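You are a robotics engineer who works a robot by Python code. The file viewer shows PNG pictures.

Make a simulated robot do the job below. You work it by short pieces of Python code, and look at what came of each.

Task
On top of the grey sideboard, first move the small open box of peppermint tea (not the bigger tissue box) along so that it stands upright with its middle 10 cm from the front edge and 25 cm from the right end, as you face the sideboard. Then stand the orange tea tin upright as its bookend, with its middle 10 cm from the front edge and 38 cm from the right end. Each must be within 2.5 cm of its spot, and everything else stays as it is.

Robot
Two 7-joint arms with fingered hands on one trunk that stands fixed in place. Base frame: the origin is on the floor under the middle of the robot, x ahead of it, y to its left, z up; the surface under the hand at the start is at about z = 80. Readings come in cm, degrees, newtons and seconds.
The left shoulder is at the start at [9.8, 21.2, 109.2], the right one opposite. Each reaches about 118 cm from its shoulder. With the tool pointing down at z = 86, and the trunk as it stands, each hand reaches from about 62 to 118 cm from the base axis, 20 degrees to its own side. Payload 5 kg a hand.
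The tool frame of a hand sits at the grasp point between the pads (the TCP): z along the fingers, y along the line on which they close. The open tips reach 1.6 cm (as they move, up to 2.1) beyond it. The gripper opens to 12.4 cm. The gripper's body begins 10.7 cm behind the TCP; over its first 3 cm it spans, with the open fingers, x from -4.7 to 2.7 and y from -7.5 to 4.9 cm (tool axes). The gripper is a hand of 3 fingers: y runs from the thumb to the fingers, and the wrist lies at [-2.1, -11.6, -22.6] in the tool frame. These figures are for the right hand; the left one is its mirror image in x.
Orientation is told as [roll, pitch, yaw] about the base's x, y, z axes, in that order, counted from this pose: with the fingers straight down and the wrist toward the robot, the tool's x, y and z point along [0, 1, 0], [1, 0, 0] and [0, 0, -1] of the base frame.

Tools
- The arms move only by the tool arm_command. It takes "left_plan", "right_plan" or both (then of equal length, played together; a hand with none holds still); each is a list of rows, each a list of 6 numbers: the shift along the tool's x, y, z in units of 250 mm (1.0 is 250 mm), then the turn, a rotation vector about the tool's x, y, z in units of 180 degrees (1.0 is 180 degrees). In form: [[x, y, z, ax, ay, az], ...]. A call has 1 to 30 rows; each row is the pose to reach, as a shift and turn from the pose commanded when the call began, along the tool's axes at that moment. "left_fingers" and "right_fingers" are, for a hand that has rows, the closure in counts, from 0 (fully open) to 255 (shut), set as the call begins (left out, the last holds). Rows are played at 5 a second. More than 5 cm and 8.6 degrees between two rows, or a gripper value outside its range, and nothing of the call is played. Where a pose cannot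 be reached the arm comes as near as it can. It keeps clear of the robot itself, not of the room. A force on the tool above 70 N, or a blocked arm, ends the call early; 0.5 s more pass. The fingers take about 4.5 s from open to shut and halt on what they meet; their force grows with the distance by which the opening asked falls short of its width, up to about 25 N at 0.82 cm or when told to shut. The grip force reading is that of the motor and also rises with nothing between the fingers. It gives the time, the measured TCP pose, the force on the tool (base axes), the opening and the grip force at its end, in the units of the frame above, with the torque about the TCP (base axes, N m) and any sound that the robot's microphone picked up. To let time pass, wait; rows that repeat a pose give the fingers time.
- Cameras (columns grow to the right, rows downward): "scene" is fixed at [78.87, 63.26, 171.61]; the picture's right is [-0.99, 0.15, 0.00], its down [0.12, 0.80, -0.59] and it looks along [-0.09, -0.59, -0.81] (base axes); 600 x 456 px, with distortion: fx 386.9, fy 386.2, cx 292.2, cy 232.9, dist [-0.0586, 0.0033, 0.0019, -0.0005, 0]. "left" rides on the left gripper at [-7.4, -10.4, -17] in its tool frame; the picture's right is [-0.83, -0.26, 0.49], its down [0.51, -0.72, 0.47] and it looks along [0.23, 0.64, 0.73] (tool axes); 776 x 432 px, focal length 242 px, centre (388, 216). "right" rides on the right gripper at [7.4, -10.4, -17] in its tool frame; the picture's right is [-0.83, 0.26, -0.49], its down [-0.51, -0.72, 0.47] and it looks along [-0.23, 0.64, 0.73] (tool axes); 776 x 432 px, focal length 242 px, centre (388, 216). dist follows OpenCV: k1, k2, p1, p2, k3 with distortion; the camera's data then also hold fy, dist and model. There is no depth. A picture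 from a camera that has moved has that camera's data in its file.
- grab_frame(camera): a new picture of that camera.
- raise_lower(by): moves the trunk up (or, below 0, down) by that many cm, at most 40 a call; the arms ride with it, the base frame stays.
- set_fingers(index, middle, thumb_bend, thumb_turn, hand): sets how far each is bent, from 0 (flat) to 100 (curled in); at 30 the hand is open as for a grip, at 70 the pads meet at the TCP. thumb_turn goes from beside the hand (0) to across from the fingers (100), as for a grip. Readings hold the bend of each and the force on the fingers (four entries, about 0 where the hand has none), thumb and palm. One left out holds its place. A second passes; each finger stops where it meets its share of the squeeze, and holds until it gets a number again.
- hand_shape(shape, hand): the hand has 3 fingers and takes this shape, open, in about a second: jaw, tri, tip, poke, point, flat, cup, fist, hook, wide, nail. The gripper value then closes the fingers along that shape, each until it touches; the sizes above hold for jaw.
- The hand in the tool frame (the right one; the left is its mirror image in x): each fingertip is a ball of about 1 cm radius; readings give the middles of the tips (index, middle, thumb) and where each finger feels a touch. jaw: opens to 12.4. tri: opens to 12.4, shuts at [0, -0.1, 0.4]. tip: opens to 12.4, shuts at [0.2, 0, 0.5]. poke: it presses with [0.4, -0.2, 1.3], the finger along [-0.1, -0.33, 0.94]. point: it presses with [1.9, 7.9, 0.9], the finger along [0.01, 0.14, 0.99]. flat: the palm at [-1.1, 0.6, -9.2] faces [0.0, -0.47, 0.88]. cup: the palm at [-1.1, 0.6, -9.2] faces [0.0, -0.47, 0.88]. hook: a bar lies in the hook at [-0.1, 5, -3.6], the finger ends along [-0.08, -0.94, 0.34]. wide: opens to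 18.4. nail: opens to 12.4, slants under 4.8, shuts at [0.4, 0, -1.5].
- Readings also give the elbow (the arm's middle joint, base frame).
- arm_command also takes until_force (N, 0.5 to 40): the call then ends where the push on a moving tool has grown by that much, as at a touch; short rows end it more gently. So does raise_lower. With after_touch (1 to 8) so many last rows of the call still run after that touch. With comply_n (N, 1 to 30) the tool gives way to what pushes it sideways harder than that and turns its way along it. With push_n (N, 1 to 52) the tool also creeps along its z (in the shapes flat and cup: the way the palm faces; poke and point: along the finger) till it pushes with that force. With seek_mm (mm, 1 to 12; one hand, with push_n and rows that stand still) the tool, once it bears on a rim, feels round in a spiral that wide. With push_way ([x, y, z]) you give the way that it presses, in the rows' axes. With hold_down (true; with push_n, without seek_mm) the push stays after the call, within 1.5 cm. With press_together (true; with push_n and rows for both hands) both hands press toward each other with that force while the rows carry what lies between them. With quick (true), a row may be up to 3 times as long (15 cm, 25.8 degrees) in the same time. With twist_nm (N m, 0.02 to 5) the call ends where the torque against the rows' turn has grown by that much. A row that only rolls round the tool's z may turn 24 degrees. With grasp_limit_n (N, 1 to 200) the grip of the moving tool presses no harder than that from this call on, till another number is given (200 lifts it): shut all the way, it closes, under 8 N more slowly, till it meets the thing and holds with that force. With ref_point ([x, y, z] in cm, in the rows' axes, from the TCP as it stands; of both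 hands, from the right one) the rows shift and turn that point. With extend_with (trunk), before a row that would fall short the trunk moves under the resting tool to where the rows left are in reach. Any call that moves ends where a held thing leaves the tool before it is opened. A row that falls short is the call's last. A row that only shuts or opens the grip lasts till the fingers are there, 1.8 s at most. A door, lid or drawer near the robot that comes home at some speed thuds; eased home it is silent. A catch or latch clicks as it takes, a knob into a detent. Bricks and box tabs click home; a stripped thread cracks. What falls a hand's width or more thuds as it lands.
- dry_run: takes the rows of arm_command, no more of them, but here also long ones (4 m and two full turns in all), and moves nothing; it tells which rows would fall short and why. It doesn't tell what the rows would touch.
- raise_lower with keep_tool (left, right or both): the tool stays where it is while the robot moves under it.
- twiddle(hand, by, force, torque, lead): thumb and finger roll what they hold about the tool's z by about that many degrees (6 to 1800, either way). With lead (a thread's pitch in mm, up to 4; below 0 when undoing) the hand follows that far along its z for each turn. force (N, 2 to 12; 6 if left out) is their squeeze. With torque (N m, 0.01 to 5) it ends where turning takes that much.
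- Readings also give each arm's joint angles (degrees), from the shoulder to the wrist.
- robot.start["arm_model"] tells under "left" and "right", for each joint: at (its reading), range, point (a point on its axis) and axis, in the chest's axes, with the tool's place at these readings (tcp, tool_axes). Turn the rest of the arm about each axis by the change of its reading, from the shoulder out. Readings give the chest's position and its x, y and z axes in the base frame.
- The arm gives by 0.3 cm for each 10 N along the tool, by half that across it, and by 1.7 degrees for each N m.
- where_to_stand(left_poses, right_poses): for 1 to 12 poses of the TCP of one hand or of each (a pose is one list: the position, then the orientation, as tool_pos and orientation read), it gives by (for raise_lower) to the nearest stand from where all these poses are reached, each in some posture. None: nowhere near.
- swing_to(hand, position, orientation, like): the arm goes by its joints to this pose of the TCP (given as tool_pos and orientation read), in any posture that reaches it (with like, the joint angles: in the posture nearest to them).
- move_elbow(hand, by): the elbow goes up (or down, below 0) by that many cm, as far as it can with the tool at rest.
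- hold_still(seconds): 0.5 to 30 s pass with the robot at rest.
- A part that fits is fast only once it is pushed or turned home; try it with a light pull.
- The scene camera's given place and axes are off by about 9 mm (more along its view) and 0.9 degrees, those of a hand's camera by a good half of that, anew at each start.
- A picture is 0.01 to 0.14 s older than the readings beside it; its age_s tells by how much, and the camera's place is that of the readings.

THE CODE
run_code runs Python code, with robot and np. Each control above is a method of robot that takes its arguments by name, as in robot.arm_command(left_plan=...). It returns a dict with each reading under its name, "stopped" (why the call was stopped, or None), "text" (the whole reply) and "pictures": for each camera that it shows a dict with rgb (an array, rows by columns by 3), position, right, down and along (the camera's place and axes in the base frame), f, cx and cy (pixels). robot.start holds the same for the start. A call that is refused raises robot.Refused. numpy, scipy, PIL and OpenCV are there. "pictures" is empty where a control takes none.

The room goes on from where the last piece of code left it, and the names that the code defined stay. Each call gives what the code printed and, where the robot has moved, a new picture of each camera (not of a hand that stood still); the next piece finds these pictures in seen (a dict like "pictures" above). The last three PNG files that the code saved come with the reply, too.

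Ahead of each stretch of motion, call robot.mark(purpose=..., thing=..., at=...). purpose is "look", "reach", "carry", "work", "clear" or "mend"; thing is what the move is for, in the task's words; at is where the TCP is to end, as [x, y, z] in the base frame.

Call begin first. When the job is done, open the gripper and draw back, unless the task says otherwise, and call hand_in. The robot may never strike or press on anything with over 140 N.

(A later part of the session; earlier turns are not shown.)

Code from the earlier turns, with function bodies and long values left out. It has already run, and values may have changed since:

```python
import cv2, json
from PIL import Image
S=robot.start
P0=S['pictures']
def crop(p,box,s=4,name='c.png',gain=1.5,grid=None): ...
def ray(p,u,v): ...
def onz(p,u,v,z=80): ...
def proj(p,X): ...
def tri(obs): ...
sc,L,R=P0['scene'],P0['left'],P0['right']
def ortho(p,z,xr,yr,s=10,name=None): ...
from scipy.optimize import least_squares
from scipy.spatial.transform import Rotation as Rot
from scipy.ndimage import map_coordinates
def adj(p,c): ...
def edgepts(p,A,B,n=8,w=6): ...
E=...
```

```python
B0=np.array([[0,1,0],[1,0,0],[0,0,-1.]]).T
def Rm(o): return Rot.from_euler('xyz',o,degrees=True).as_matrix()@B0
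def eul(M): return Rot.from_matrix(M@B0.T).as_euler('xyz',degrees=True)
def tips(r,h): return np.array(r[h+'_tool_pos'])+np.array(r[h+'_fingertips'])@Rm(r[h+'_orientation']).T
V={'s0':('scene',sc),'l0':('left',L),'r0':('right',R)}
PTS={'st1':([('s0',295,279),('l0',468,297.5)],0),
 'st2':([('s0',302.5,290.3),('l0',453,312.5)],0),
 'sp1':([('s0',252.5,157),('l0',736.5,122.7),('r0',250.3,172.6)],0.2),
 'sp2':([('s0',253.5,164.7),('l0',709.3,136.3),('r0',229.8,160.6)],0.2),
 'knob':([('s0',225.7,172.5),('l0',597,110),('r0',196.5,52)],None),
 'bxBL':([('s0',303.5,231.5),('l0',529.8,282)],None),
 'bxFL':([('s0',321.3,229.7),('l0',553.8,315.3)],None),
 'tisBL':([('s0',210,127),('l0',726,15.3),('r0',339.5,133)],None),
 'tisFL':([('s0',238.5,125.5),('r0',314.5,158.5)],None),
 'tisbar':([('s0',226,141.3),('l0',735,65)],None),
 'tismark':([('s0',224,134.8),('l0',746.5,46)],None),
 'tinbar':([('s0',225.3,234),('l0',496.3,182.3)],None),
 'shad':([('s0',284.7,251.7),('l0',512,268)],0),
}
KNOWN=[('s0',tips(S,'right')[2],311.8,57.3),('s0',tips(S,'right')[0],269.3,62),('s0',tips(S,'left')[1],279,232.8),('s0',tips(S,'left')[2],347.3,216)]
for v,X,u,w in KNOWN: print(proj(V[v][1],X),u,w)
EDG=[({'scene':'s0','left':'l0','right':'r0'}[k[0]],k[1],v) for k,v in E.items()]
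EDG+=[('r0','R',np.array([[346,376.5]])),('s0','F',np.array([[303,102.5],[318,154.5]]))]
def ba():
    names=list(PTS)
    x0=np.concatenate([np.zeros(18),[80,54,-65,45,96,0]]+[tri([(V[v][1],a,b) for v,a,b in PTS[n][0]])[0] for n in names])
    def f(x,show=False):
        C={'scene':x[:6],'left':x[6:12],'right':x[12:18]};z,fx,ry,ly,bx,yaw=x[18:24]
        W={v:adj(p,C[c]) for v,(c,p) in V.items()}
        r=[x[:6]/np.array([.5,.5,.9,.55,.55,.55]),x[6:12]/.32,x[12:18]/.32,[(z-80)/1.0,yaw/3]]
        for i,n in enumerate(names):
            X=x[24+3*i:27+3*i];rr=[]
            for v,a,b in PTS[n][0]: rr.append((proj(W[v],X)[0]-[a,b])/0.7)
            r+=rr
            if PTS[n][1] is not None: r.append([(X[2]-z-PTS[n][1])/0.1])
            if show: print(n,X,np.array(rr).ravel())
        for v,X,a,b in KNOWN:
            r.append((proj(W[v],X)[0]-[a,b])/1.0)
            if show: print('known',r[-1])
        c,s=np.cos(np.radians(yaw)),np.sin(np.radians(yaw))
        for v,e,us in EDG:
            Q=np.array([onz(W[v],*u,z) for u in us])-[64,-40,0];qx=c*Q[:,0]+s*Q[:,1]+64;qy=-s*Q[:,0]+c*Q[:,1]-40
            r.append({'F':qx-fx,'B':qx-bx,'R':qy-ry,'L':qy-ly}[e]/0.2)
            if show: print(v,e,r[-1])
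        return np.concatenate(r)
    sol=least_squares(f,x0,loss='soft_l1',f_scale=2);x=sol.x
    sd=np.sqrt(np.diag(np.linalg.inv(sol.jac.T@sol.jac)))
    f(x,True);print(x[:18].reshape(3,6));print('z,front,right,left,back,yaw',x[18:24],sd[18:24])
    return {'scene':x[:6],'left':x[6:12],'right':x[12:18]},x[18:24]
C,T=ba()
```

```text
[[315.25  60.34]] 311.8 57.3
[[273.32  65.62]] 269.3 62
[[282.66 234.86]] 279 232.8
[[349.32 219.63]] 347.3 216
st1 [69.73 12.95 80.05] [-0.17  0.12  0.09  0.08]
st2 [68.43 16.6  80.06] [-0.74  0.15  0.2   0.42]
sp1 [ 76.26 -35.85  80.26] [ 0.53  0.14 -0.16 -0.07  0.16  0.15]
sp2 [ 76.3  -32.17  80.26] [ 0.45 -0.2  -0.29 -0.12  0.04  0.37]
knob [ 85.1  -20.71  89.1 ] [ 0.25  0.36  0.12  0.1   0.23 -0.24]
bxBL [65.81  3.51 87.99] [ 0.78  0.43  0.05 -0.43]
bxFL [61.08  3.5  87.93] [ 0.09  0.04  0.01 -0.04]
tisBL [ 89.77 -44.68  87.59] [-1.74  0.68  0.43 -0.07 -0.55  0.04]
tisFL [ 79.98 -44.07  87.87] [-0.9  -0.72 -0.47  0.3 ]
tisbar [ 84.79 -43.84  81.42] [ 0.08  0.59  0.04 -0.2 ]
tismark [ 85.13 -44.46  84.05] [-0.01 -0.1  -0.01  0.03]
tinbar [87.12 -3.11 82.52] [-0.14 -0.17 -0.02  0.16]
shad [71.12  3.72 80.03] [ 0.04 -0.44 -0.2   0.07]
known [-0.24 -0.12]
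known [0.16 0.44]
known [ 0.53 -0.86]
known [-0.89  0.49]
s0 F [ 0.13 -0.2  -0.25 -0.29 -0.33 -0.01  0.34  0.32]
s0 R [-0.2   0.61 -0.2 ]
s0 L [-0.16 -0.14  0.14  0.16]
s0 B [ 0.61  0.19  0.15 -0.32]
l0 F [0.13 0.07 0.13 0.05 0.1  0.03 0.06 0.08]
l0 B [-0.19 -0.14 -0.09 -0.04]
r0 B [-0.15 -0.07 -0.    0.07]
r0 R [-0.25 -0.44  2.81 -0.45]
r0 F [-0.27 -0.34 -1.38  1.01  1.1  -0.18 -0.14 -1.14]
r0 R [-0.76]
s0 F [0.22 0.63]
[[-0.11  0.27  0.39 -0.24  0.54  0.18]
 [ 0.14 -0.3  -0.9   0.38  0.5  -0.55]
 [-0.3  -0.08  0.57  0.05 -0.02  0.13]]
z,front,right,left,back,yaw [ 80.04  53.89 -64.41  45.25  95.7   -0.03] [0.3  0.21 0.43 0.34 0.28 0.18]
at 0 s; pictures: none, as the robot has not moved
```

```python
sc1,L1,R1=adj(sc,C['scene']),adj(L,C['left']),adj(R,C['right'])
print('box top',[onz(L1,*u,87.95) for u in [(529.8,282),(553.8,315.3),(657.5,273),(619,240)]])
print('box bottom sc',onz(sc1,302,250.7),onz(sc1,322.5,247.5))
print('box bottom L',onz(L1,551.5,331.5),onz(L1,524.5,294.5),onz(L1,650,293))
print('box crease',tri([(sc1,323.3,239),(L1,551.5,326)]),tri([(sc1,301,242),(L1,524,288)]),onz(L1,660.5,285,84.5))
# tin
print('tin top corners',tri([(sc1,193,204.5),(L1,490,120)]),tri([(sc1,216,195),(L1,522.5,127)]),tri([(sc1,226.5,211.5),(L1,499,156)]),tri([(sc1,203,222),(L1,467.7,145.5)]))
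print('tin bottom',onz(L1,506.5,192),onz(L1,526.5,170),onz(L1,481,181.5),onz(R1,101,37),onz(R1,153,55.5),onz(R1,168,41),onz(sc1,211,244.5))
print('glass',tri([(sc1,231.3,243.3),(L1,456.5,192.5)]),tri([(sc1,238.5,280.3),(L1,409,226)]))
a=ortho(L1,91.5,(78,100),(-18,14),25);b=ortho(sc1,91.5,(78,100),(-18,14),25)
Image.fromarray(np.vstack([a,b])).save('a.png')
a=ortho(L1,80,(78,100),(-26,6),25);b=ortho(R1,80,(78,100),(-26,6),25)
Image.fromarray(np.vstack([a,b])).save('b.png')
```

```text
box top [array([65.78,  3.53, 87.95]), array([61.08,  3.5 , 87.95]), array([61.03, -8.51, 87.95]), array([65.94, -8.39, 87.95])]
box bottom sc [66.27  4.21 80.  ] [60.33  4.03 80.  ]
box bottom L [60.37  4.18 80.  ] [66.42  4.44 80.  ] [60.28 -9.37 80.  ]
box crease (array([60.48,  4.16, 84.43]), [0.04, 0.04]) (array([66.49,  4.18, 84.16]), [0.19, 0.19]) [60.21 -9.19 84.5 ]
tin top corners (array([94.35, -7.52, 91.52]), [0.04, 0.04]) (array([ 88.09, -10.02,  91.64]), [0.07, 0.07]) (array([85.61, -4.11, 91.1 ]), [0.04, 0.04]) (array([91.87, -1.38, 91.2 ]), [0.02, 0.02])
tin bottom [85.52 -4.04 80.  ] [87.88 -9.9  80.  ] [91.23 -1.41 80.  ] [85.46 -3.73 80.  ] [88.23 -9.73 80.  ] [93.73 -7.92 80.  ] [91.58 -1.86 80.  ]
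glass (array([85.11,  5.02, 88.94]), [0.06, 0.06]) (array([84.09, 16.  , 88.62]), [0.09, 0.09])
at 0 s; pictures: a.png, b.png
```

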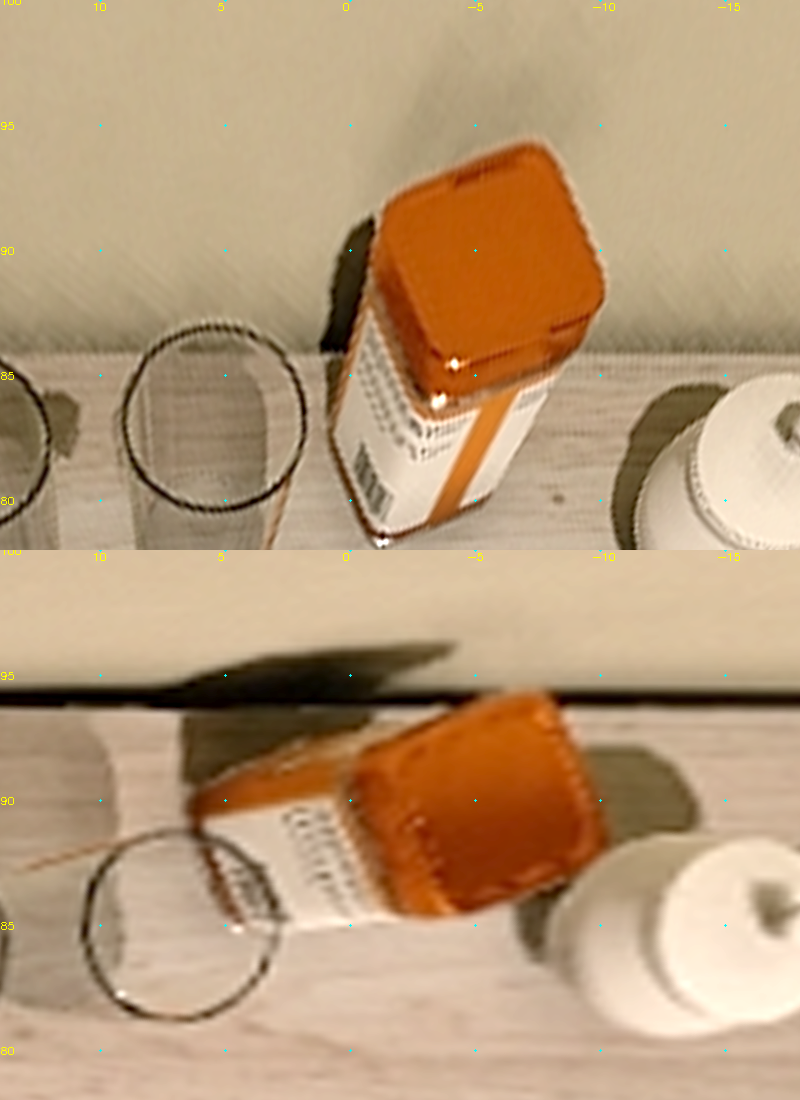

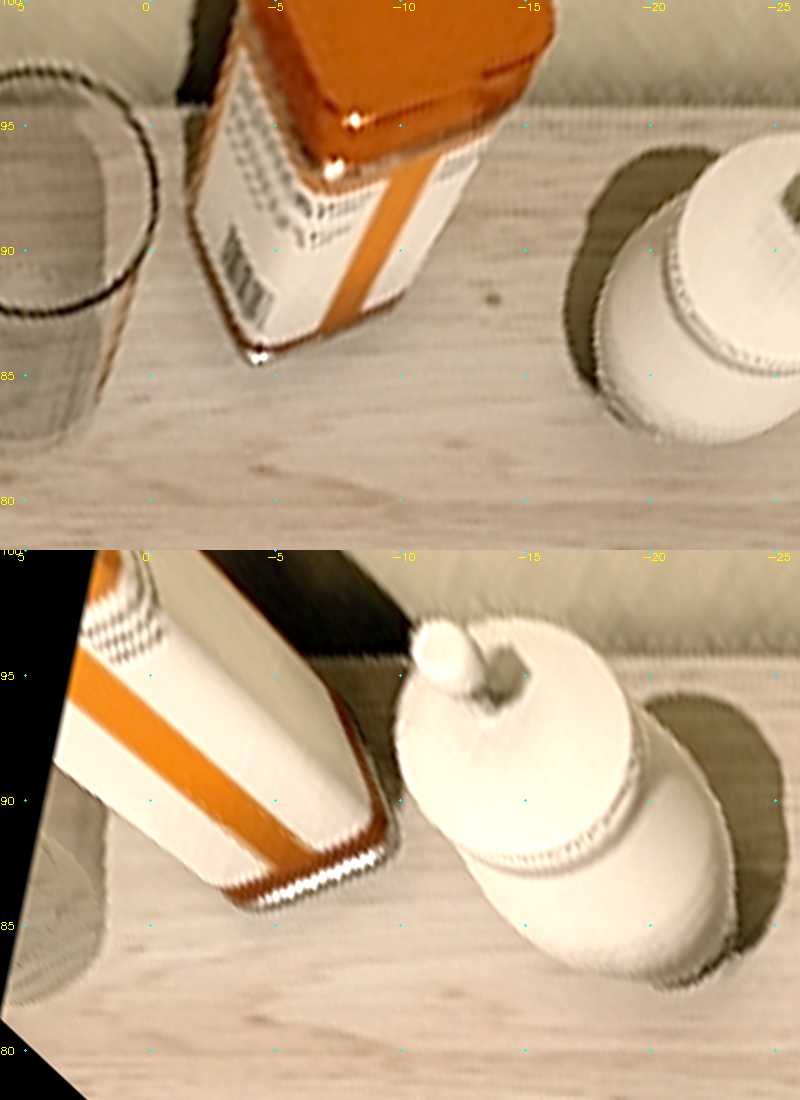

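```python
from scipy.spatial.transform import Slerp
cmd={h:(np.array(S[h+'_tool_pos']),Rm(S[h+'_orientation'])) for h in('left','right')}
def rows_for(h,poses,base=None):
    p0,M0=base or cmd[h]
    return [list(map(float,np.concatenate([M0.T@(np.array(p)-p0)/25,Rot.from_matrix(M0.T@M).as_rotvec()/np.pi]))) for p,M in poses]
def dry(h,poses):
    r=robot.dry_run(**{h+'_plan':rows_for(h,poses)});print(r['text']);return r
M0=Rm([0,0,0])
dry('right',[([63.35,-2.3,94],M0),([63.35,-2.3,82.8],M0),([63.35,-2.3,86],M0),([63.9,-20,86],M0),([63.9,-39.3,86],M0),([63.9,-39.3,82.8],M0),([63.9,-39.3,95],M0),([62,-56,102],M0)])
def Mtin(yaw,tilt): return Rm([0,0,yaw])@Rot.from_euler('y',tilt,degrees=True).as_matrix()
for t in (0,15,25):
    print('tilt',t,Mtin(-67.5,t)[:,2],eul(Mtin(-67.5,t)))
    dry('left',[([88,-6,97],Mtin(-67.5,t)),([89.9,-5.8,88],Mtin(-67.5,t)),([88,-6,93],Mtin(-67.5,t)),([72,-14,93],Mtin(-80,t)),([63.9,-26.4,92],Mtin(-90,t)),([63.9,-26.4,88],Mtin(-90,t)),([63.9,-24,102],Mtin(-90,t))])
```

```text
every row is in reach
right fingertips at the last pose, as now bent (base frame): [[69.1, -55.1, 101.7], [69.2, -57.6, 101.6], [54.8, -56.0, 101.9]]
tilt 0 [ 0.  0. -1.] [  0.    0.  -67.5]
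every row is in reach
left fingertips at the last pose, as now bent (base frame): [[62.9, -31.1, 101.6], [65.4, -31.1, 101.5], [63.8, -16.8, 101.8]]
tilt 15 [ 0.24  0.1  -0.97] [ 15.    0.  -67.5]
every row is in reach
left fingertips at the last pose, as now bent (base frame): [[63.0, -31.1, 101.4], [65.5, -31.1, 101.9], [63.9, -16.8, 101.8]]
tilt 25 [ 0.39  0.16 -0.91] [ 25.    0.  -67.5]
every row is in reach
left fingertips at the last pose, as now bent (base frame): [[63.2, -31.1, 101.3], [65.5, -31.1, 102.2], [63.9, -16.8, 101.8]]
at 0 s; pictures: scene
```

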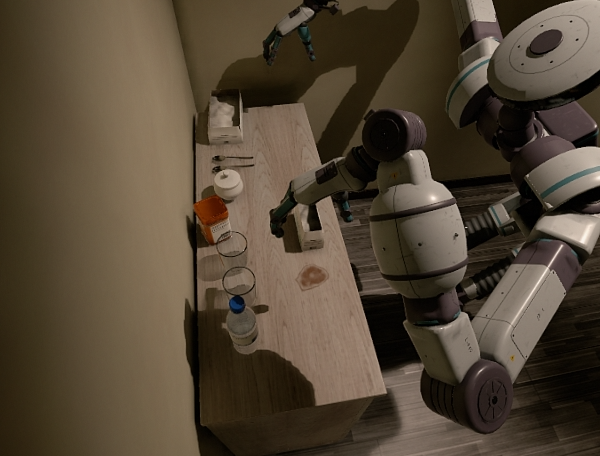

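```python
from scipy.interpolate import PchipInterpolator
print('side wall',onz(sc1,360,198,0),onz(sc1,490,183,0))
def path(h,wps,step=3.5,ang=6,n=None,ease=True):
    p0,Ms=cmd[h]
    Ps=np.array([p0]+[w[0] for w in wps],float);Rs=Rot.from_matrix([Ms]+[w[1] for w in wps])
    d=np.maximum(np.linalg.norm(np.diff(Ps,axis=0),axis=1)/step,np.degrees((Rs[:-1].inv()*Rs[1:]).magnitude())/ang)+1e-6
    s=np.concatenate([[0],np.cumsum(d)]);f=PchipInterpolator(s,Ps);g=Slerp(s,Rs)
    n=n or int(min(30,max(2,np.ceil(s[-1]*1.3))))
    t=np.arange(1,n+1)/n
    if ease: t=0.4*t+0.6*(3*t*t-2*t**3)
    return [(f(min(u,1)*s[-1]),g(min(u,1)*s[-1]).as_matrix()) for u in t]
def brief(r,h):
    print('t',r['time'],'stopped',r['stopped'])
    for k in('tool_pos','orientation','force','torque','grip_width','finger_force','finger forces','fingertips','joint angles','elbow'): print(' ',h,k,r.get(h+'_'+k))
    print([l for l in r['text'].split('\n') if not l.startswith(('left_','right_','time','chest axes'))or 'touch' in l])
def go(plans,**kw):
    r=robot.arm_command(**{h+'_plan':rows_for(h,ps) for h,ps in plans.items()},**kw)
    for h,ps in plans.items():
        if r['stopped'] : cmd[h]=(np.array(r[h+'_tool_pos']),Rm(r[h+'_orientation']))
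        else: cmd[h]=(np.array(ps[-1][0],float),ps[-1][1])
        brief(r,h)
    return r
robot.mark(purpose='reach',thing='small open box of peppermint tea',at=[63.35,-2.3,82.9])
r1=go({'right':path('right',[([62.7,-22,100],M0),([63.35,-5,95.5],M0),([63.35,-2.3,92],M0)])},right_fingers=50)
```

```text
side wall [ 14.96 -79.03   0.  ] [-68.73 -79.23   0.  ]
t 4.9 stopped None
  right tool_pos [63.32, -2.33, 91.91]
  right orientation [0.0, 0.0, -0.1]
  right force [0.1, -0.6, -0.9]
  right torque [-0.03, 0.01, -0.01]
  right grip_width 9.78
  right finger_force 0.1
  right finger forces [0.0, 0.0, 0.0, 0.1, 0.0, 0.0]
  right fingertips [[0.92, 5.84, 0.6], [-1.49, 5.99, 0.48], [-0.02, -6.03, 0.27]]
  right joint angles [-27.0, 143.7, 68.9, 130.1, 65.9, -75.3, 98.5]
  right elbow [46.43, -47.01, 126.79]
["right joints allow a turn about the tool's z of: [20.0, -140.0]", 'trunk travel left (down, up): [-28.1, 28.2]', 'chest position: [8.25, -0.01, 110.41]']
at 5 s; pictures: scene, right
```

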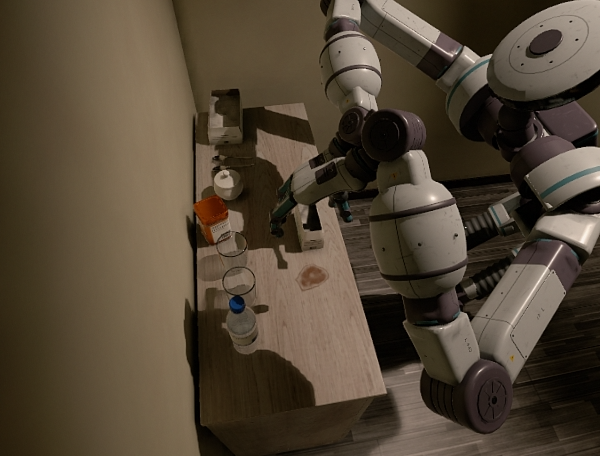

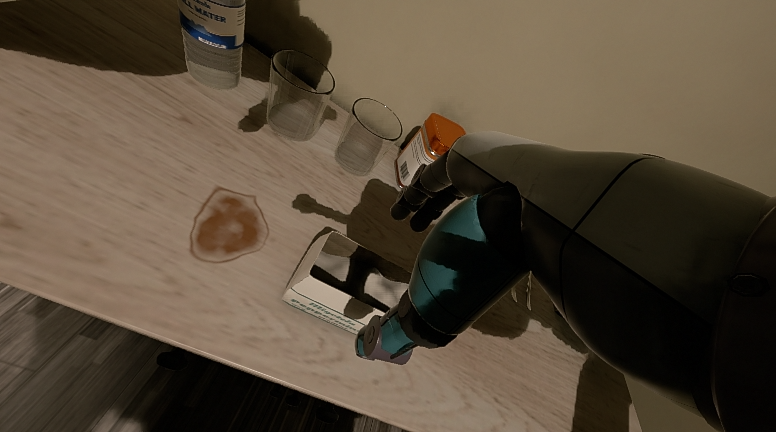

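```python
Ra=seen['right'];V['r1']=('right',Ra)
crop(Ra,(180,170,420,380),5,'a.png',grid=10,gain=1.5)
crop(Ra,(320,85,480,215),7,'b.png',grid=10,gain=1.5)
print(proj(adj(Ra,C['right']),[[69.73,12.95,80.05],[68.43,16.6,80.06],[65.81,3.51,87.99],[61.08,3.5,87.93],[87.12,-3.11,82.52],[60.35,4.15,80]]))
```

```text
[[255.59 196.98]
 [218.51 187.96]
 [331.23 231.65]
 [308.22 274.52]
 [404.1  171.09]
 [280.84 299.75]]
at 5 s; pictures: a.png, b.png
```

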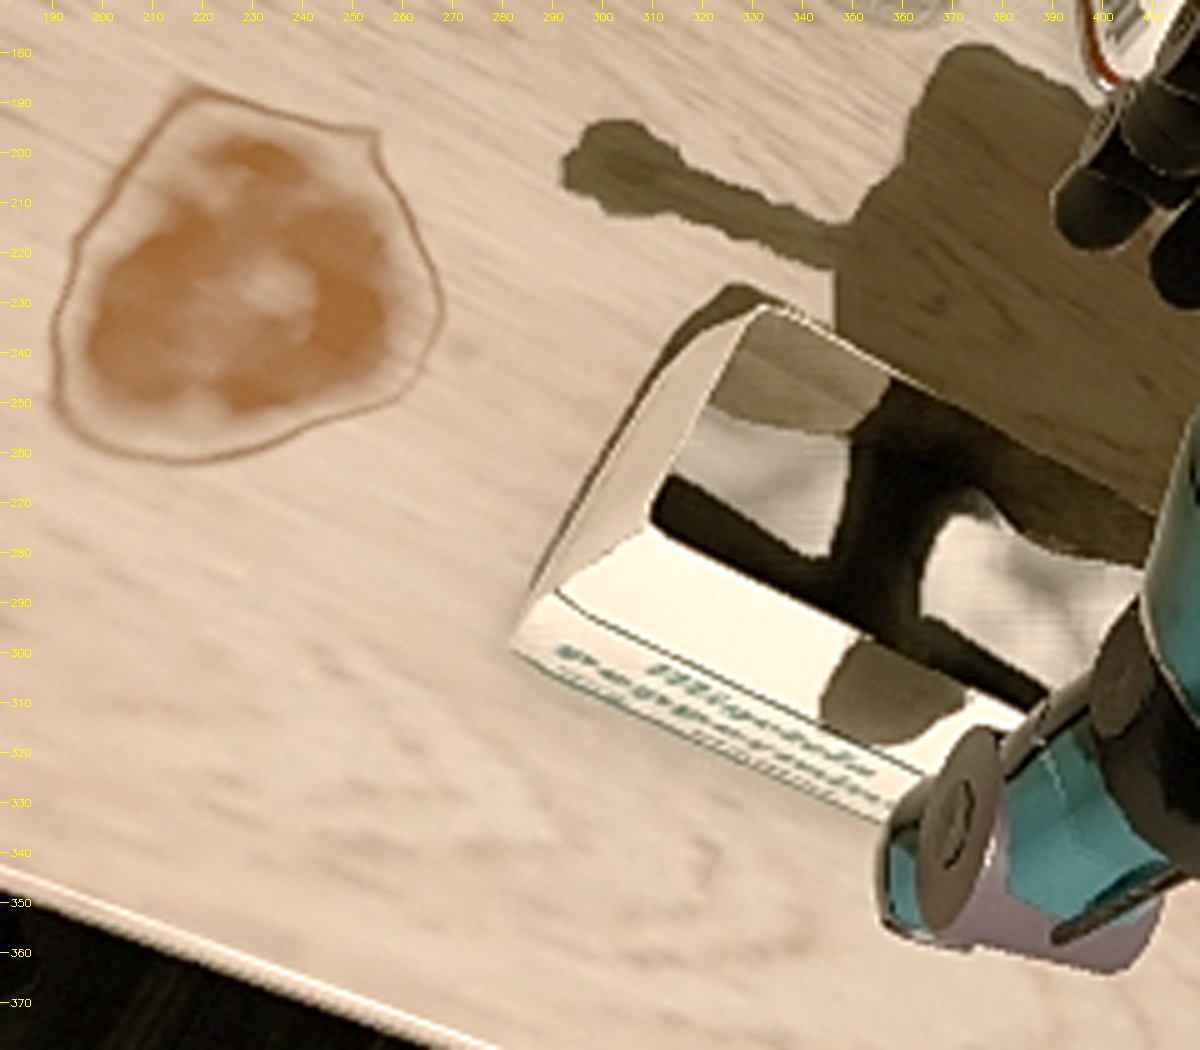

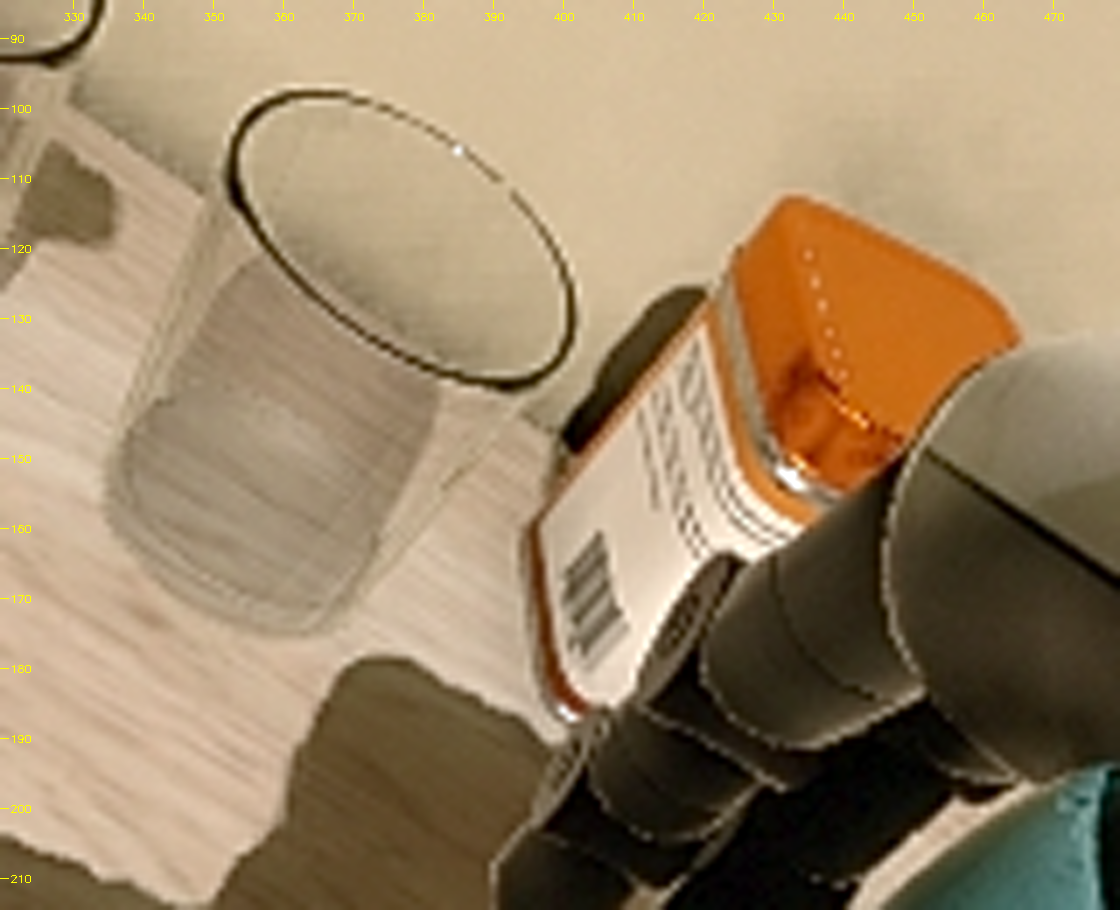

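```python
for n,u in {'st1':(254.7,195.8),'st2':(217.3,187),'bxBL':(331.5,231.3),'bxFL':(308.7,275.3),'tinbar':(404.3,170.7)}.items(): PTS[n][0].append(('r1',*u))
import io,contextlib
def ba_quiet():
    b=io.StringIO()
    with contextlib.redirect_stdout(b): o=ba()
    print('\n'.join(l for l in b.getvalue().split('\n') if l.startswith(('bx','tinbar','z,'))));return o
C,T=ba_quiet()
r2=go({'right':path('right',[([63.35,-2.3,82.8],M0)],step=2.2)})
if not r2['stopped']:
    r3=go({'right':[cmd['right']]},right_fingers=255,grasp_limit_n=8)
```

```text
bxBL [65.83  3.51 87.99] [ 0.7   0.29  0.06 -0.5  -0.09  0.03]
bxFL [61.1   3.45 87.76] [-0.1   0.21  0.52 -0.1  -0.22 -0.26]
tinbar [87.17 -3.1  82.55] [-0.22 -0.31  0.    0.18 -0.09 -0.01]
z,front,right,left,back,yaw [ 80.05  53.91 -64.39  45.33  95.74  -0.01] [0.24 0.2  0.3  0.29 0.24 0.13]
t 6.6 stopped None
  right tool_pos [63.27, -2.28, 82.89]
  right orientation [0.0, 0.0, -0.1]
  right force [0.4, -0.1, -0.2]
  right torque [0.01, 0.02, -0.01]
  right grip_width 9.78
  right finger_force 0.1
  right finger forces [0.1, 0.0, 0.0, 0.0, 0.1, 0.1]
  right fingertips [[0.92, 5.84, 0.6], [-1.49, 5.99, 0.48], [-0.02, -6.03, 0.27]]
  right joint angles [-37.3, 144.5, 66.6, 130.3, 53.6, -75.9, 103.0]
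  right elbow [49.44, -46.34, 119.7]
["right joints allow a turn about the tool's z of: [20.0, -140.0]", 'trunk travel left (down, up): [-28.1, 28.2]', 'chest position: [8.22, 0.0, 110.44]']
t 8.8 stopped None
  right tool_pos [63.26, -2.28, 82.87]
  right orientation [0.0, 0.0, -0.1]
  right force [-0.2, 0.6, -0.3]
  right torque [-0.01, 0.0, -0.03]
  right grip_width 6.04
  right finger_force 7.6
  right finger forces [4.6, 3.0, 0.0, 0.0, 7.3, 0.1]
  right fingertips [[0.8, 3.75, 0.5], [-1.52, 3.84, 0.54], [-0.02, -4.29, 0.34]]
  right joint angles [-37.3, 144.5, 66.6, 130.3, 53.6, -75.9, 103.0]
  right elbow [49.44, -46.34, 119.7]
['right_touch: [[0.84, 3.04, 0.44], [-1.53, 3.16, 0.57], [0.02, -3.56, 0.31]]', "right joints allow a turn about the tool's z of: [20.0, -140.0]", 'trunk travel left (down, up): [-28.1, 28.2]', 'chest position: [8.23, 0.0, 110.44]']
at 9 s; pictures: scene, right
```

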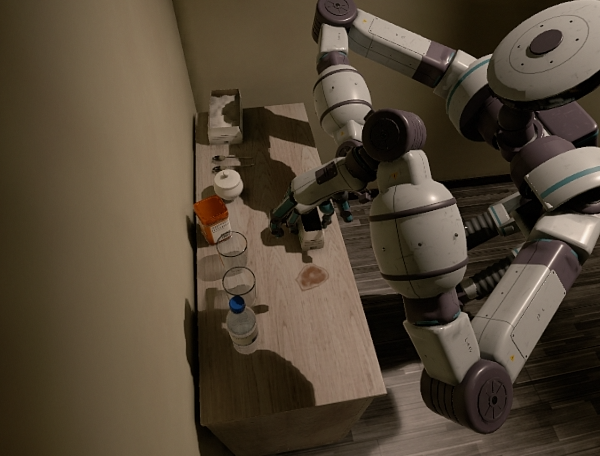

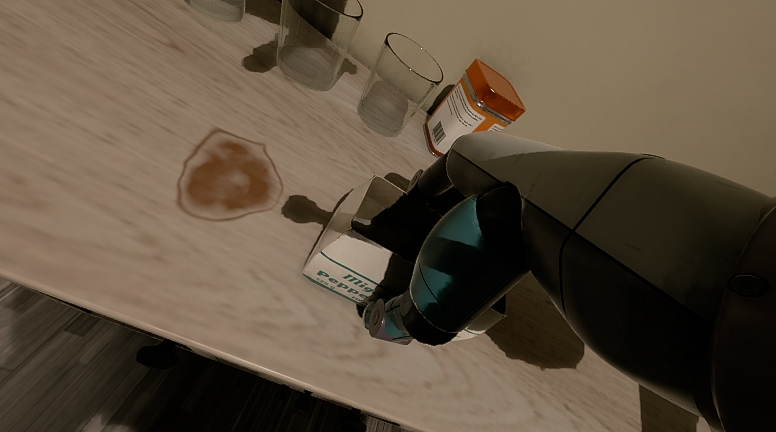

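```python
Rb=seen['right'];q=adj(Rb,C['right'])
print('box corners now',onz(q,303,273.5),onz(q,375,176,87.95),onz(q,351.5,227,87.85))
robot.mark(purpose='carry',thing='small open box of peppermint tea',at=[64.15,-39.35,82.85])
r4=go({'right':path('right',[([63.4,-3.0,85.3],M0),([63.55,-10,86.8],M0),([64.0,-32,86.8],M0),([64.15,-38.8,85.3],M0),([64.15,-39.35,83.6],M0)],step=3.0)})
```

```text
box corners now [60.36  4.19 80.  ] [65.67  3.58 87.95] [61.05  3.52 87.85]
t 12.8 stopped None
  right tool_pos [64.07, -39.43, 83.6]
  right orientation [0.0, 0.0, -0.1]
  right force [-0.3, 0.0, 0.6]
  right torque [0.0, 0.02, 0.02]
  right grip_width 5.98
  right finger_force 8.3
  right finger forces [4.4, 2.8, 0.0, 0.0, 7.7, 0.0]
  right fingertips [[0.8, 3.75, 0.5], [-1.51, 3.8, 0.44], [-0.05, -4.32, 0.45]]
  right joint angles [-24.9, 96.1, 55.0, 127.2, 60.1, -57.9, 52.4]
  right elbow [17.86, -68.61, 111.62]
['right_touch: [[0.87, 3.0, 0.46], [-1.51, 3.04, 0.42], [0.01, -3.51, 0.43]]', "right joints allow a turn about the tool's z of: [120.0, -210.0]", 'trunk travel left (down, up): [-28.1, 28.2]', 'chest position: [8.23, -0.02, 110.43]']
at 13 s; pictures: scene, right
```

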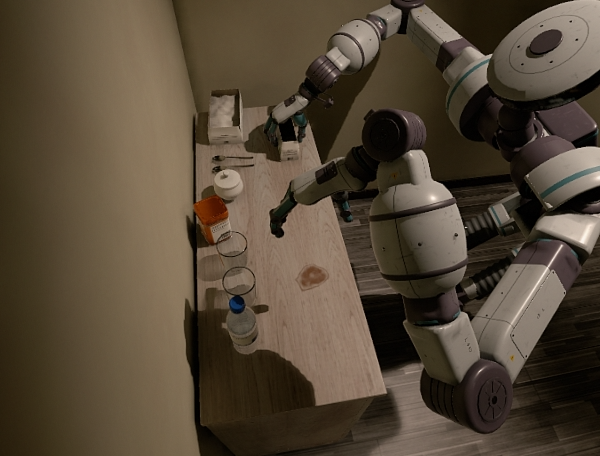

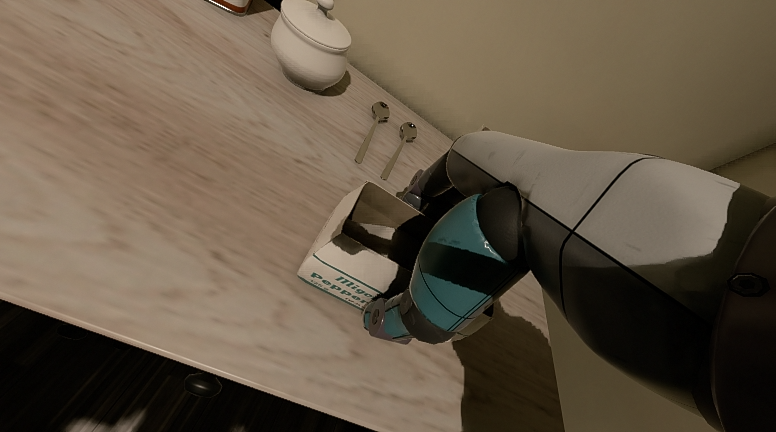

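```python
Rc=seen['right'];sb=seen['scene']
crop(Rc,(280,90,520,360),4,'a.png',grid=10,gain=1.5)
crop(Rb,(280,90,520,360),4,'b.png',grid=10,gain=1.5)
crop(sb,(250,90,340,180),9,'c.png',grid=10,gain=1.5)
q=adj(Rc,C['right'])
print(onz(q,298,276,80.7),onz(q,367,181,88.65),onz(q,342.5,232,88.55))
print('spoons',onz(q,357,163,80.25),onz(q,384,179,80.25),'front',onz(q,0,298),onz(q,200,367))
```

```text
[ 60.98 -32.71  80.7 ] [ 65.88 -33.24  88.65] [ 61.47 -33.3   88.55]
spoons [ 76.19 -32.25  80.25] [ 76.4  -36.03  80.25] front [ 53.85 -20.62  80.  ] [ 53.92 -30.38  80.  ]
at 13 s; pictures: a.png, b.png, c.png
```

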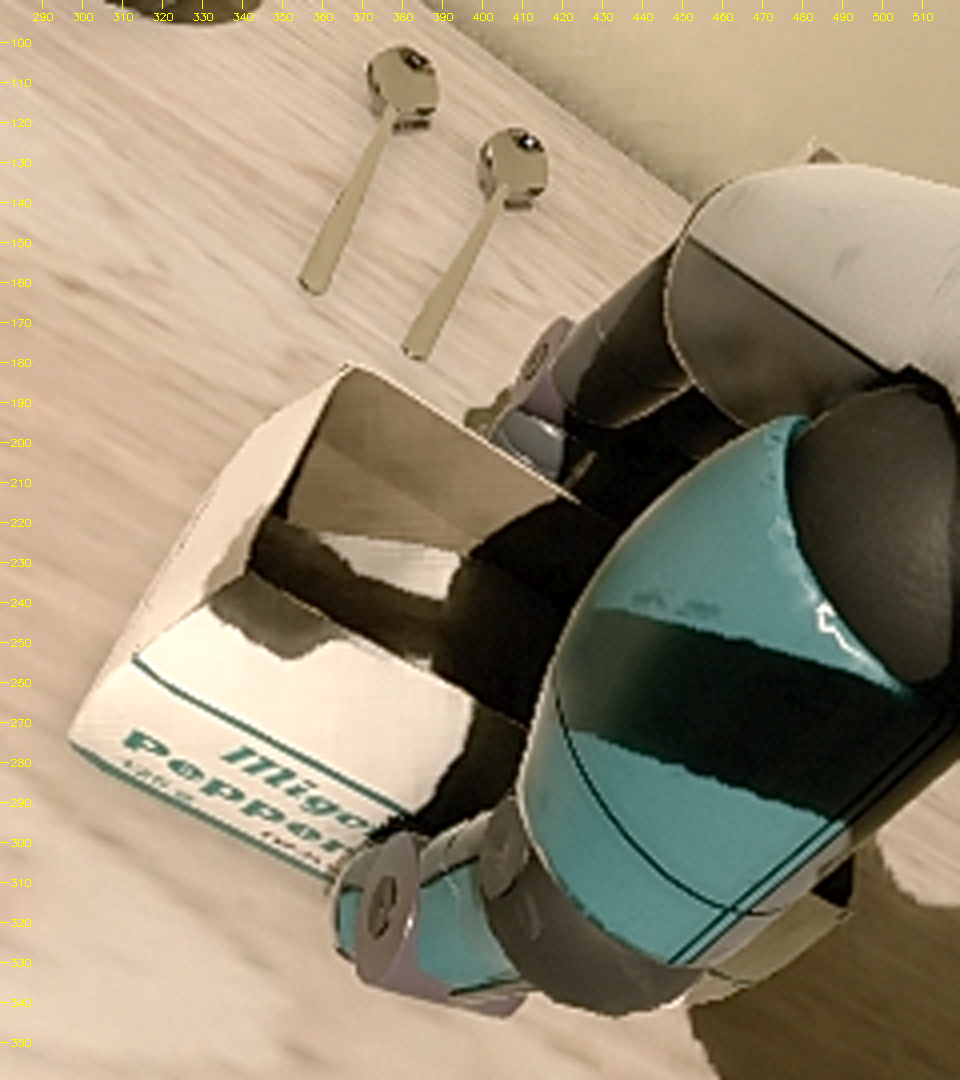

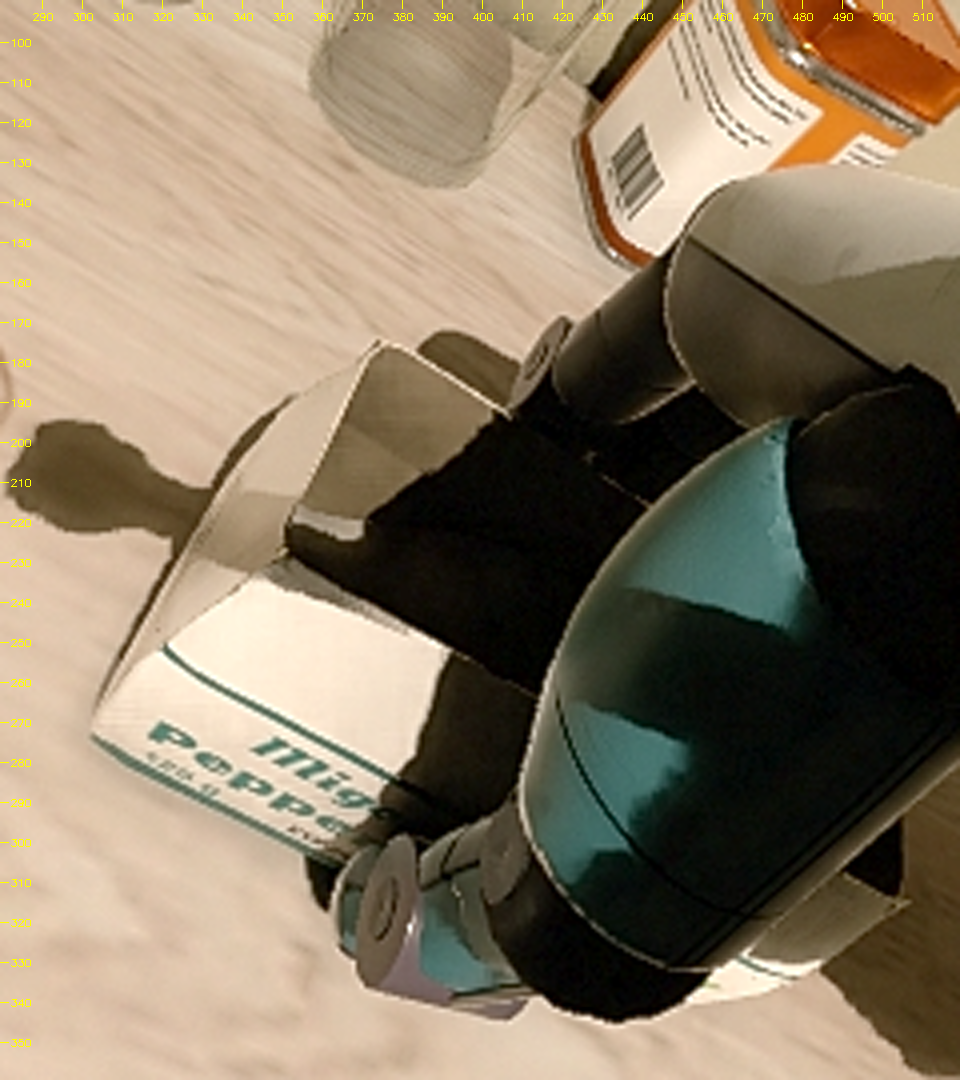

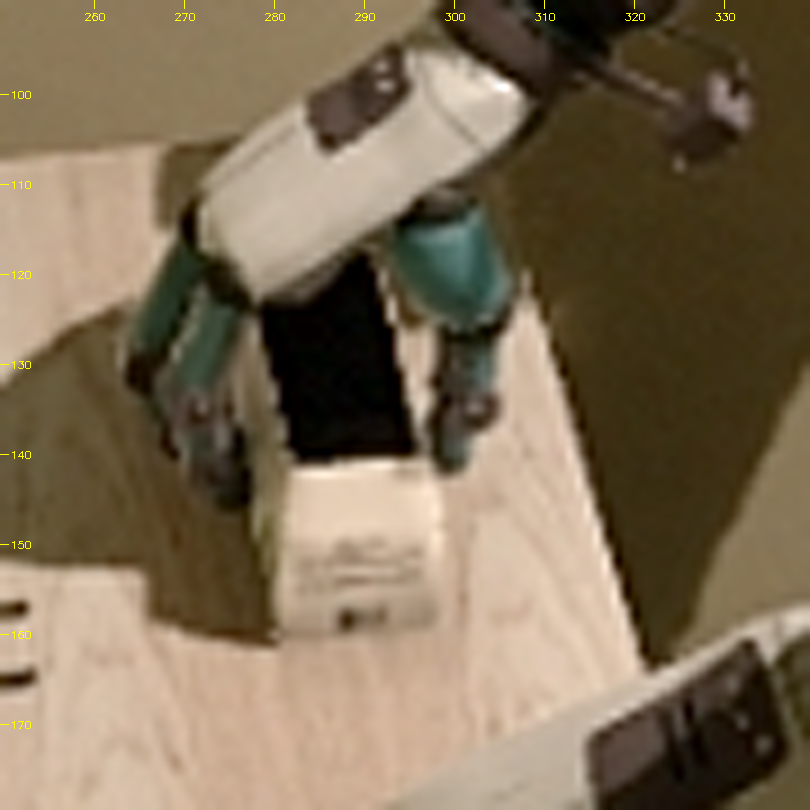

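```python
r5=go({'right':[([64.15,-39.42,83.25],M0),([64.15,-39.48,82.95],M0),([64.15,-39.5,82.75],M0),([64.15,-39.5,82.6],M0)]},until_force=3)
```

```text
t 13.8 stopped None
  right tool_pos [64.1, -39.42, 82.81]
  right orientation [0.0, -0.1, 0.0]
  right force [0.1, -0.5, 3.1]
  right torque [0.0, 0.02, 0.02]
  right grip_width 5.98
  right finger_force 7.8
  right finger forces [4.7, 2.8, 0.0, 0.0, 7.9, 0.0]
  right fingertips [[0.8, 3.75, 0.5], [-1.51, 3.8, 0.44], [-0.05, -4.32, 0.45]]
  right joint angles [-25.4, 96.0, 54.3, 127.1, 59.1, -57.0, 52.8]
  right elbow [17.86, -68.45, 111.34]
['right_touch: [[0.92, 3.03, 0.46], [-1.52, 2.97, 0.54], [0.02, -3.46, 0.46]]', "right joints allow a turn about the tool's z of: [120.0, -210.0]", 'trunk travel left (down, up): [-28.1, 28.2]', 'chest position: [8.21, 0.0, 110.43]']
at 14 s; pictures: scene, right
```

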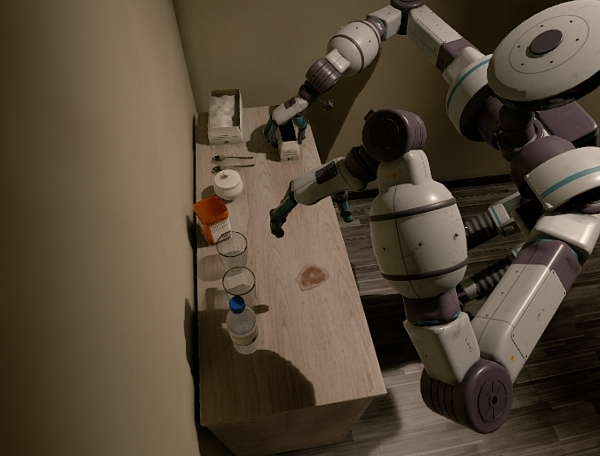

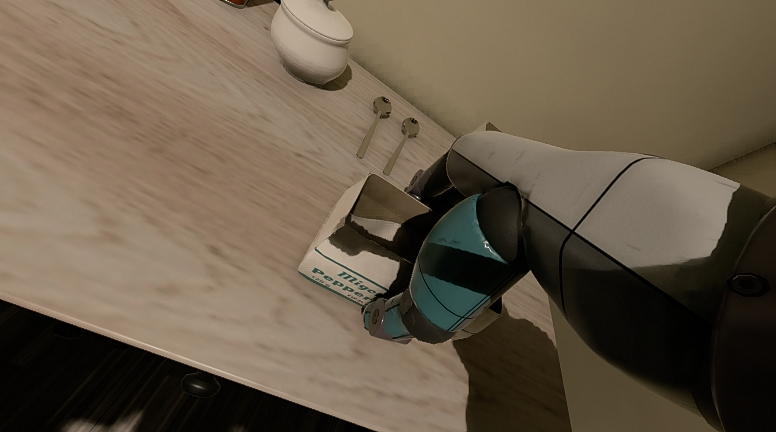

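```python
robot.mark(purpose='clear',thing='small open box of peppermint tea',at=[61,-56,102])
r6=go({'right':[([64.15,-39.5,82.8],M0)]},right_fingers=45)
if r6['right_grip_width']>8.5:
    r7=go({'right':path('right',[([64.1,-39.9,91],M0),([63.3,-45,98],M0),([61,-56,102],M0)])},right_fingers=0)
```

```text
t 14.5 stopped None
  right tool_pos [64.11, -39.41, 82.83]
  right orientation [0.0, 0.0, -0.1]
  right force [0.3, 0.4, -0.2]
  right torque [0.0, 0.01, 0.0]
  right grip_width 6.32
  right finger_force 0.2
  right finger forces [0.5, 0.5, 0.0, 0.0, 0.6, 0.0]
  right fingertips [[0.88, 3.91, 0.47], [-1.51, 3.84, 0.5], [-0.02, -4.53, 0.43]]
  right joint angles [-25.3, 96.0, 54.3, 127.1, 59.1, -57.1, 52.8]
  right elbow [17.86, -68.45, 111.34]
['right_touch: [[0.91, 3.17, 0.54], [-1.52, 2.95, 0.52], [0.03, -3.48, 0.49]]', "right joints allow a turn about the tool's z of: [120.0, -210.0]", 'trunk travel left (down, up): [-28.1, 28.2]', 'chest position: [8.22, 0.0, 110.43]']
at 14 s; pictures: scene, right
```

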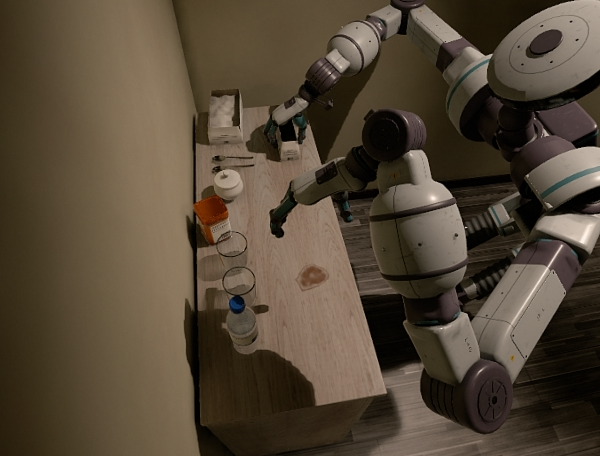

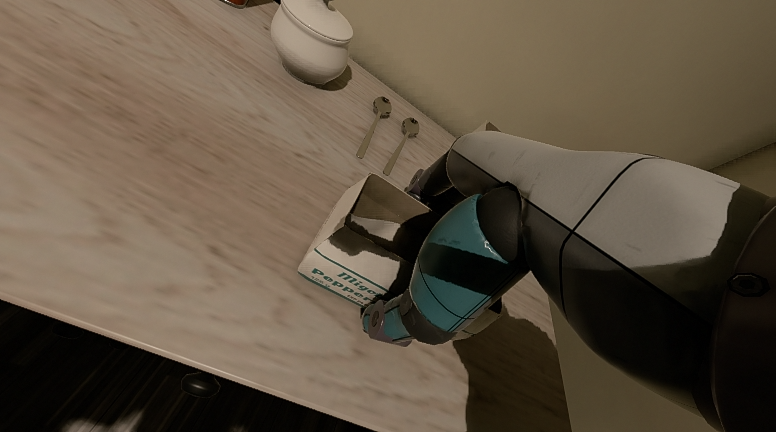

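```python
r6=go({'right':[cmd['right']]*2},right_fingers=0)
if r6['right_grip_width']>7.5:
    r7=go({'right':path('right',[([64.1,-39.9,91],M0),([63.3,-45,98],M0),([61,-56,102],M0)])})
```

```text
t 16.3 stopped None
  right tool_pos [64.11, -39.42, 82.81]
  right orientation [0.0, 0.0, -0.1]
  right force [0.8, -0.3, -0.5]
  right torque [-0.01, -0.02, 0.03]
  right grip_width 12.31
  right finger_force 0.0
  right finger forces [0.0, 0.0, 0.0, 0.0, 0.0, 0.1]
  right fingertips [[0.86, 6.9, 0.52], [-1.6, 7.07, 0.46], [0.03, -7.17, 0.19]]
  right joint angles [-25.3, 96.0, 54.3, 127.1, 59.1, -57.0, 52.8]
  right elbow [17.86, -68.45, 111.34]
["right joints allow a turn about the tool's z of: [120.0, -210.0]", 'trunk travel left (down, up): [-28.1, 28.2]', 'chest position: [8.22, 0.0, 110.43]']
t 18.9 stopped None
  right tool_pos [60.78, -56.04, 102.09]
  right orientation [0.2, 0.0, 0.1]
  right force [0.6, -0.4, -0.1]
  right torque [0.01, -0.01, 0.01]
  right grip_width 12.31
  right finger_force 0.0
  right finger forces [0.0, 0.0, 0.0, 0.1, 0.0, 0.0]
  right fingertips [[0.86, 6.9, 0.52], [-1.6, 7.07, 0.46], [0.03, -7.17, 0.19]]
  right joint angles [-10.0, 84.6, 68.9, 114.0, 83.7, -77.4, 19.5]
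  right elbow [9.89, -68.87, 107.23]
["right joints allow a turn about the tool's z of: [80.0, -180.0]", 'trunk travel left (down, up): [-28.1, 28.2]', 'chest position: [8.23, -0.02, 110.39]']
at 19 s; pictures: scene, right
```

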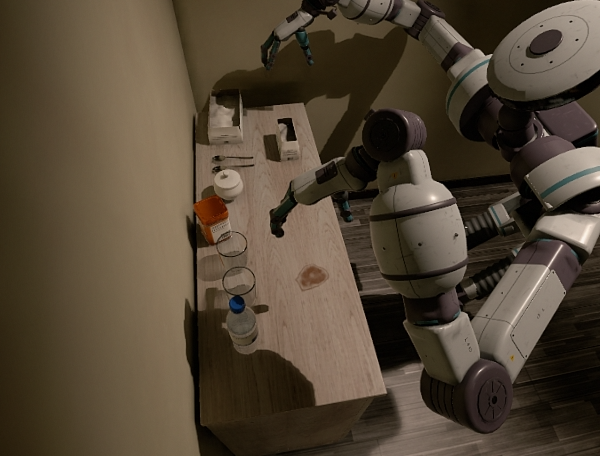

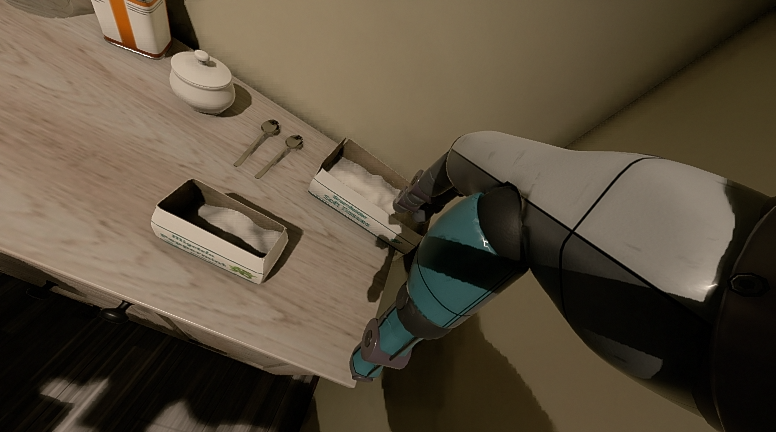

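```python
Rd=seen['right'];sd_=seen['scene']
def rsq(c,w,yaw,z,rc=0.9):
    pts=[]
    for k in range(4):
        a0=k*np.pi/2;cc=(w/2-rc)*np.sqrt(2)*np.array([np.cos(a0+np.pi/4),np.sin(a0+np.pi/4)])
        for a in np.linspace(a0,a0+np.pi/2,5): pts.append(cc+rc*np.array([np.cos(a),np.sin(a)]))
    t=np.radians(yaw);pts=np.array(pts)@np.array([[np.cos(t),np.sin(t)],[-np.sin(t),np.cos(t)]])+c
    return np.c_[pts,np.full(len(pts),z)]
def rect(c,wx,wy,z): return np.array([[c[0]+a*wx/2,c[1]+b*wy/2,z] for a,b in((1,1),(1,-1),(-1,-1),(-1,1))])
def overlay(p,cam,polys,ctr,half=55,s=5):
    q=adj(p,C[cam]);u=proj(q,ctr)[0].round().astype(int);x0,y0=u-half
    im=cv2.copyMakeBorder(p['rgb'],300,300,300,300,0)[y0+300:y0+300+2*half,x0+300:x0+300+2*half]
    im=np.clip(255*(im/255*1.4)**0.8,0,255).astype(np.uint8);im=cv2.resize(im,None,fx=s,fy=s,interpolation=cv2.INTER_CUBIC)
    for P in polys: cv2.polylines(im,[((proj(q,P)-[x0,y0]+.5)*s).round().astype(np.int32)],True,(0,255,255),1)
    return im
tc=np.array([89.95,-5.75]);pol=[rsq(tc,7.4,22.5,z) for z in(80.05,89.3,91.4)]
ims=[overlay(p,c,pol,[*tc,86]) for p,c in((L,'left'),(Rb,'right'),(Rd,'right'),(sd_,'scene'))]
Image.fromarray(np.vstack([np.hstack(ims[:2]),np.hstack(ims[2:])])).save('a.png')
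bc=[63.9,-39.5];pol=[rect(bc,6.1,13.4,80.05),rect(bc,4.8,12,87.9),rect([74.8,-9.5],41.8,109.8,80.05)]
Image.fromarray(overlay(Rd,'right',pol,[62,-48,82],140,4)).save('b.png')
```

```text
at 19 s; pictures: a.png, b.png
```

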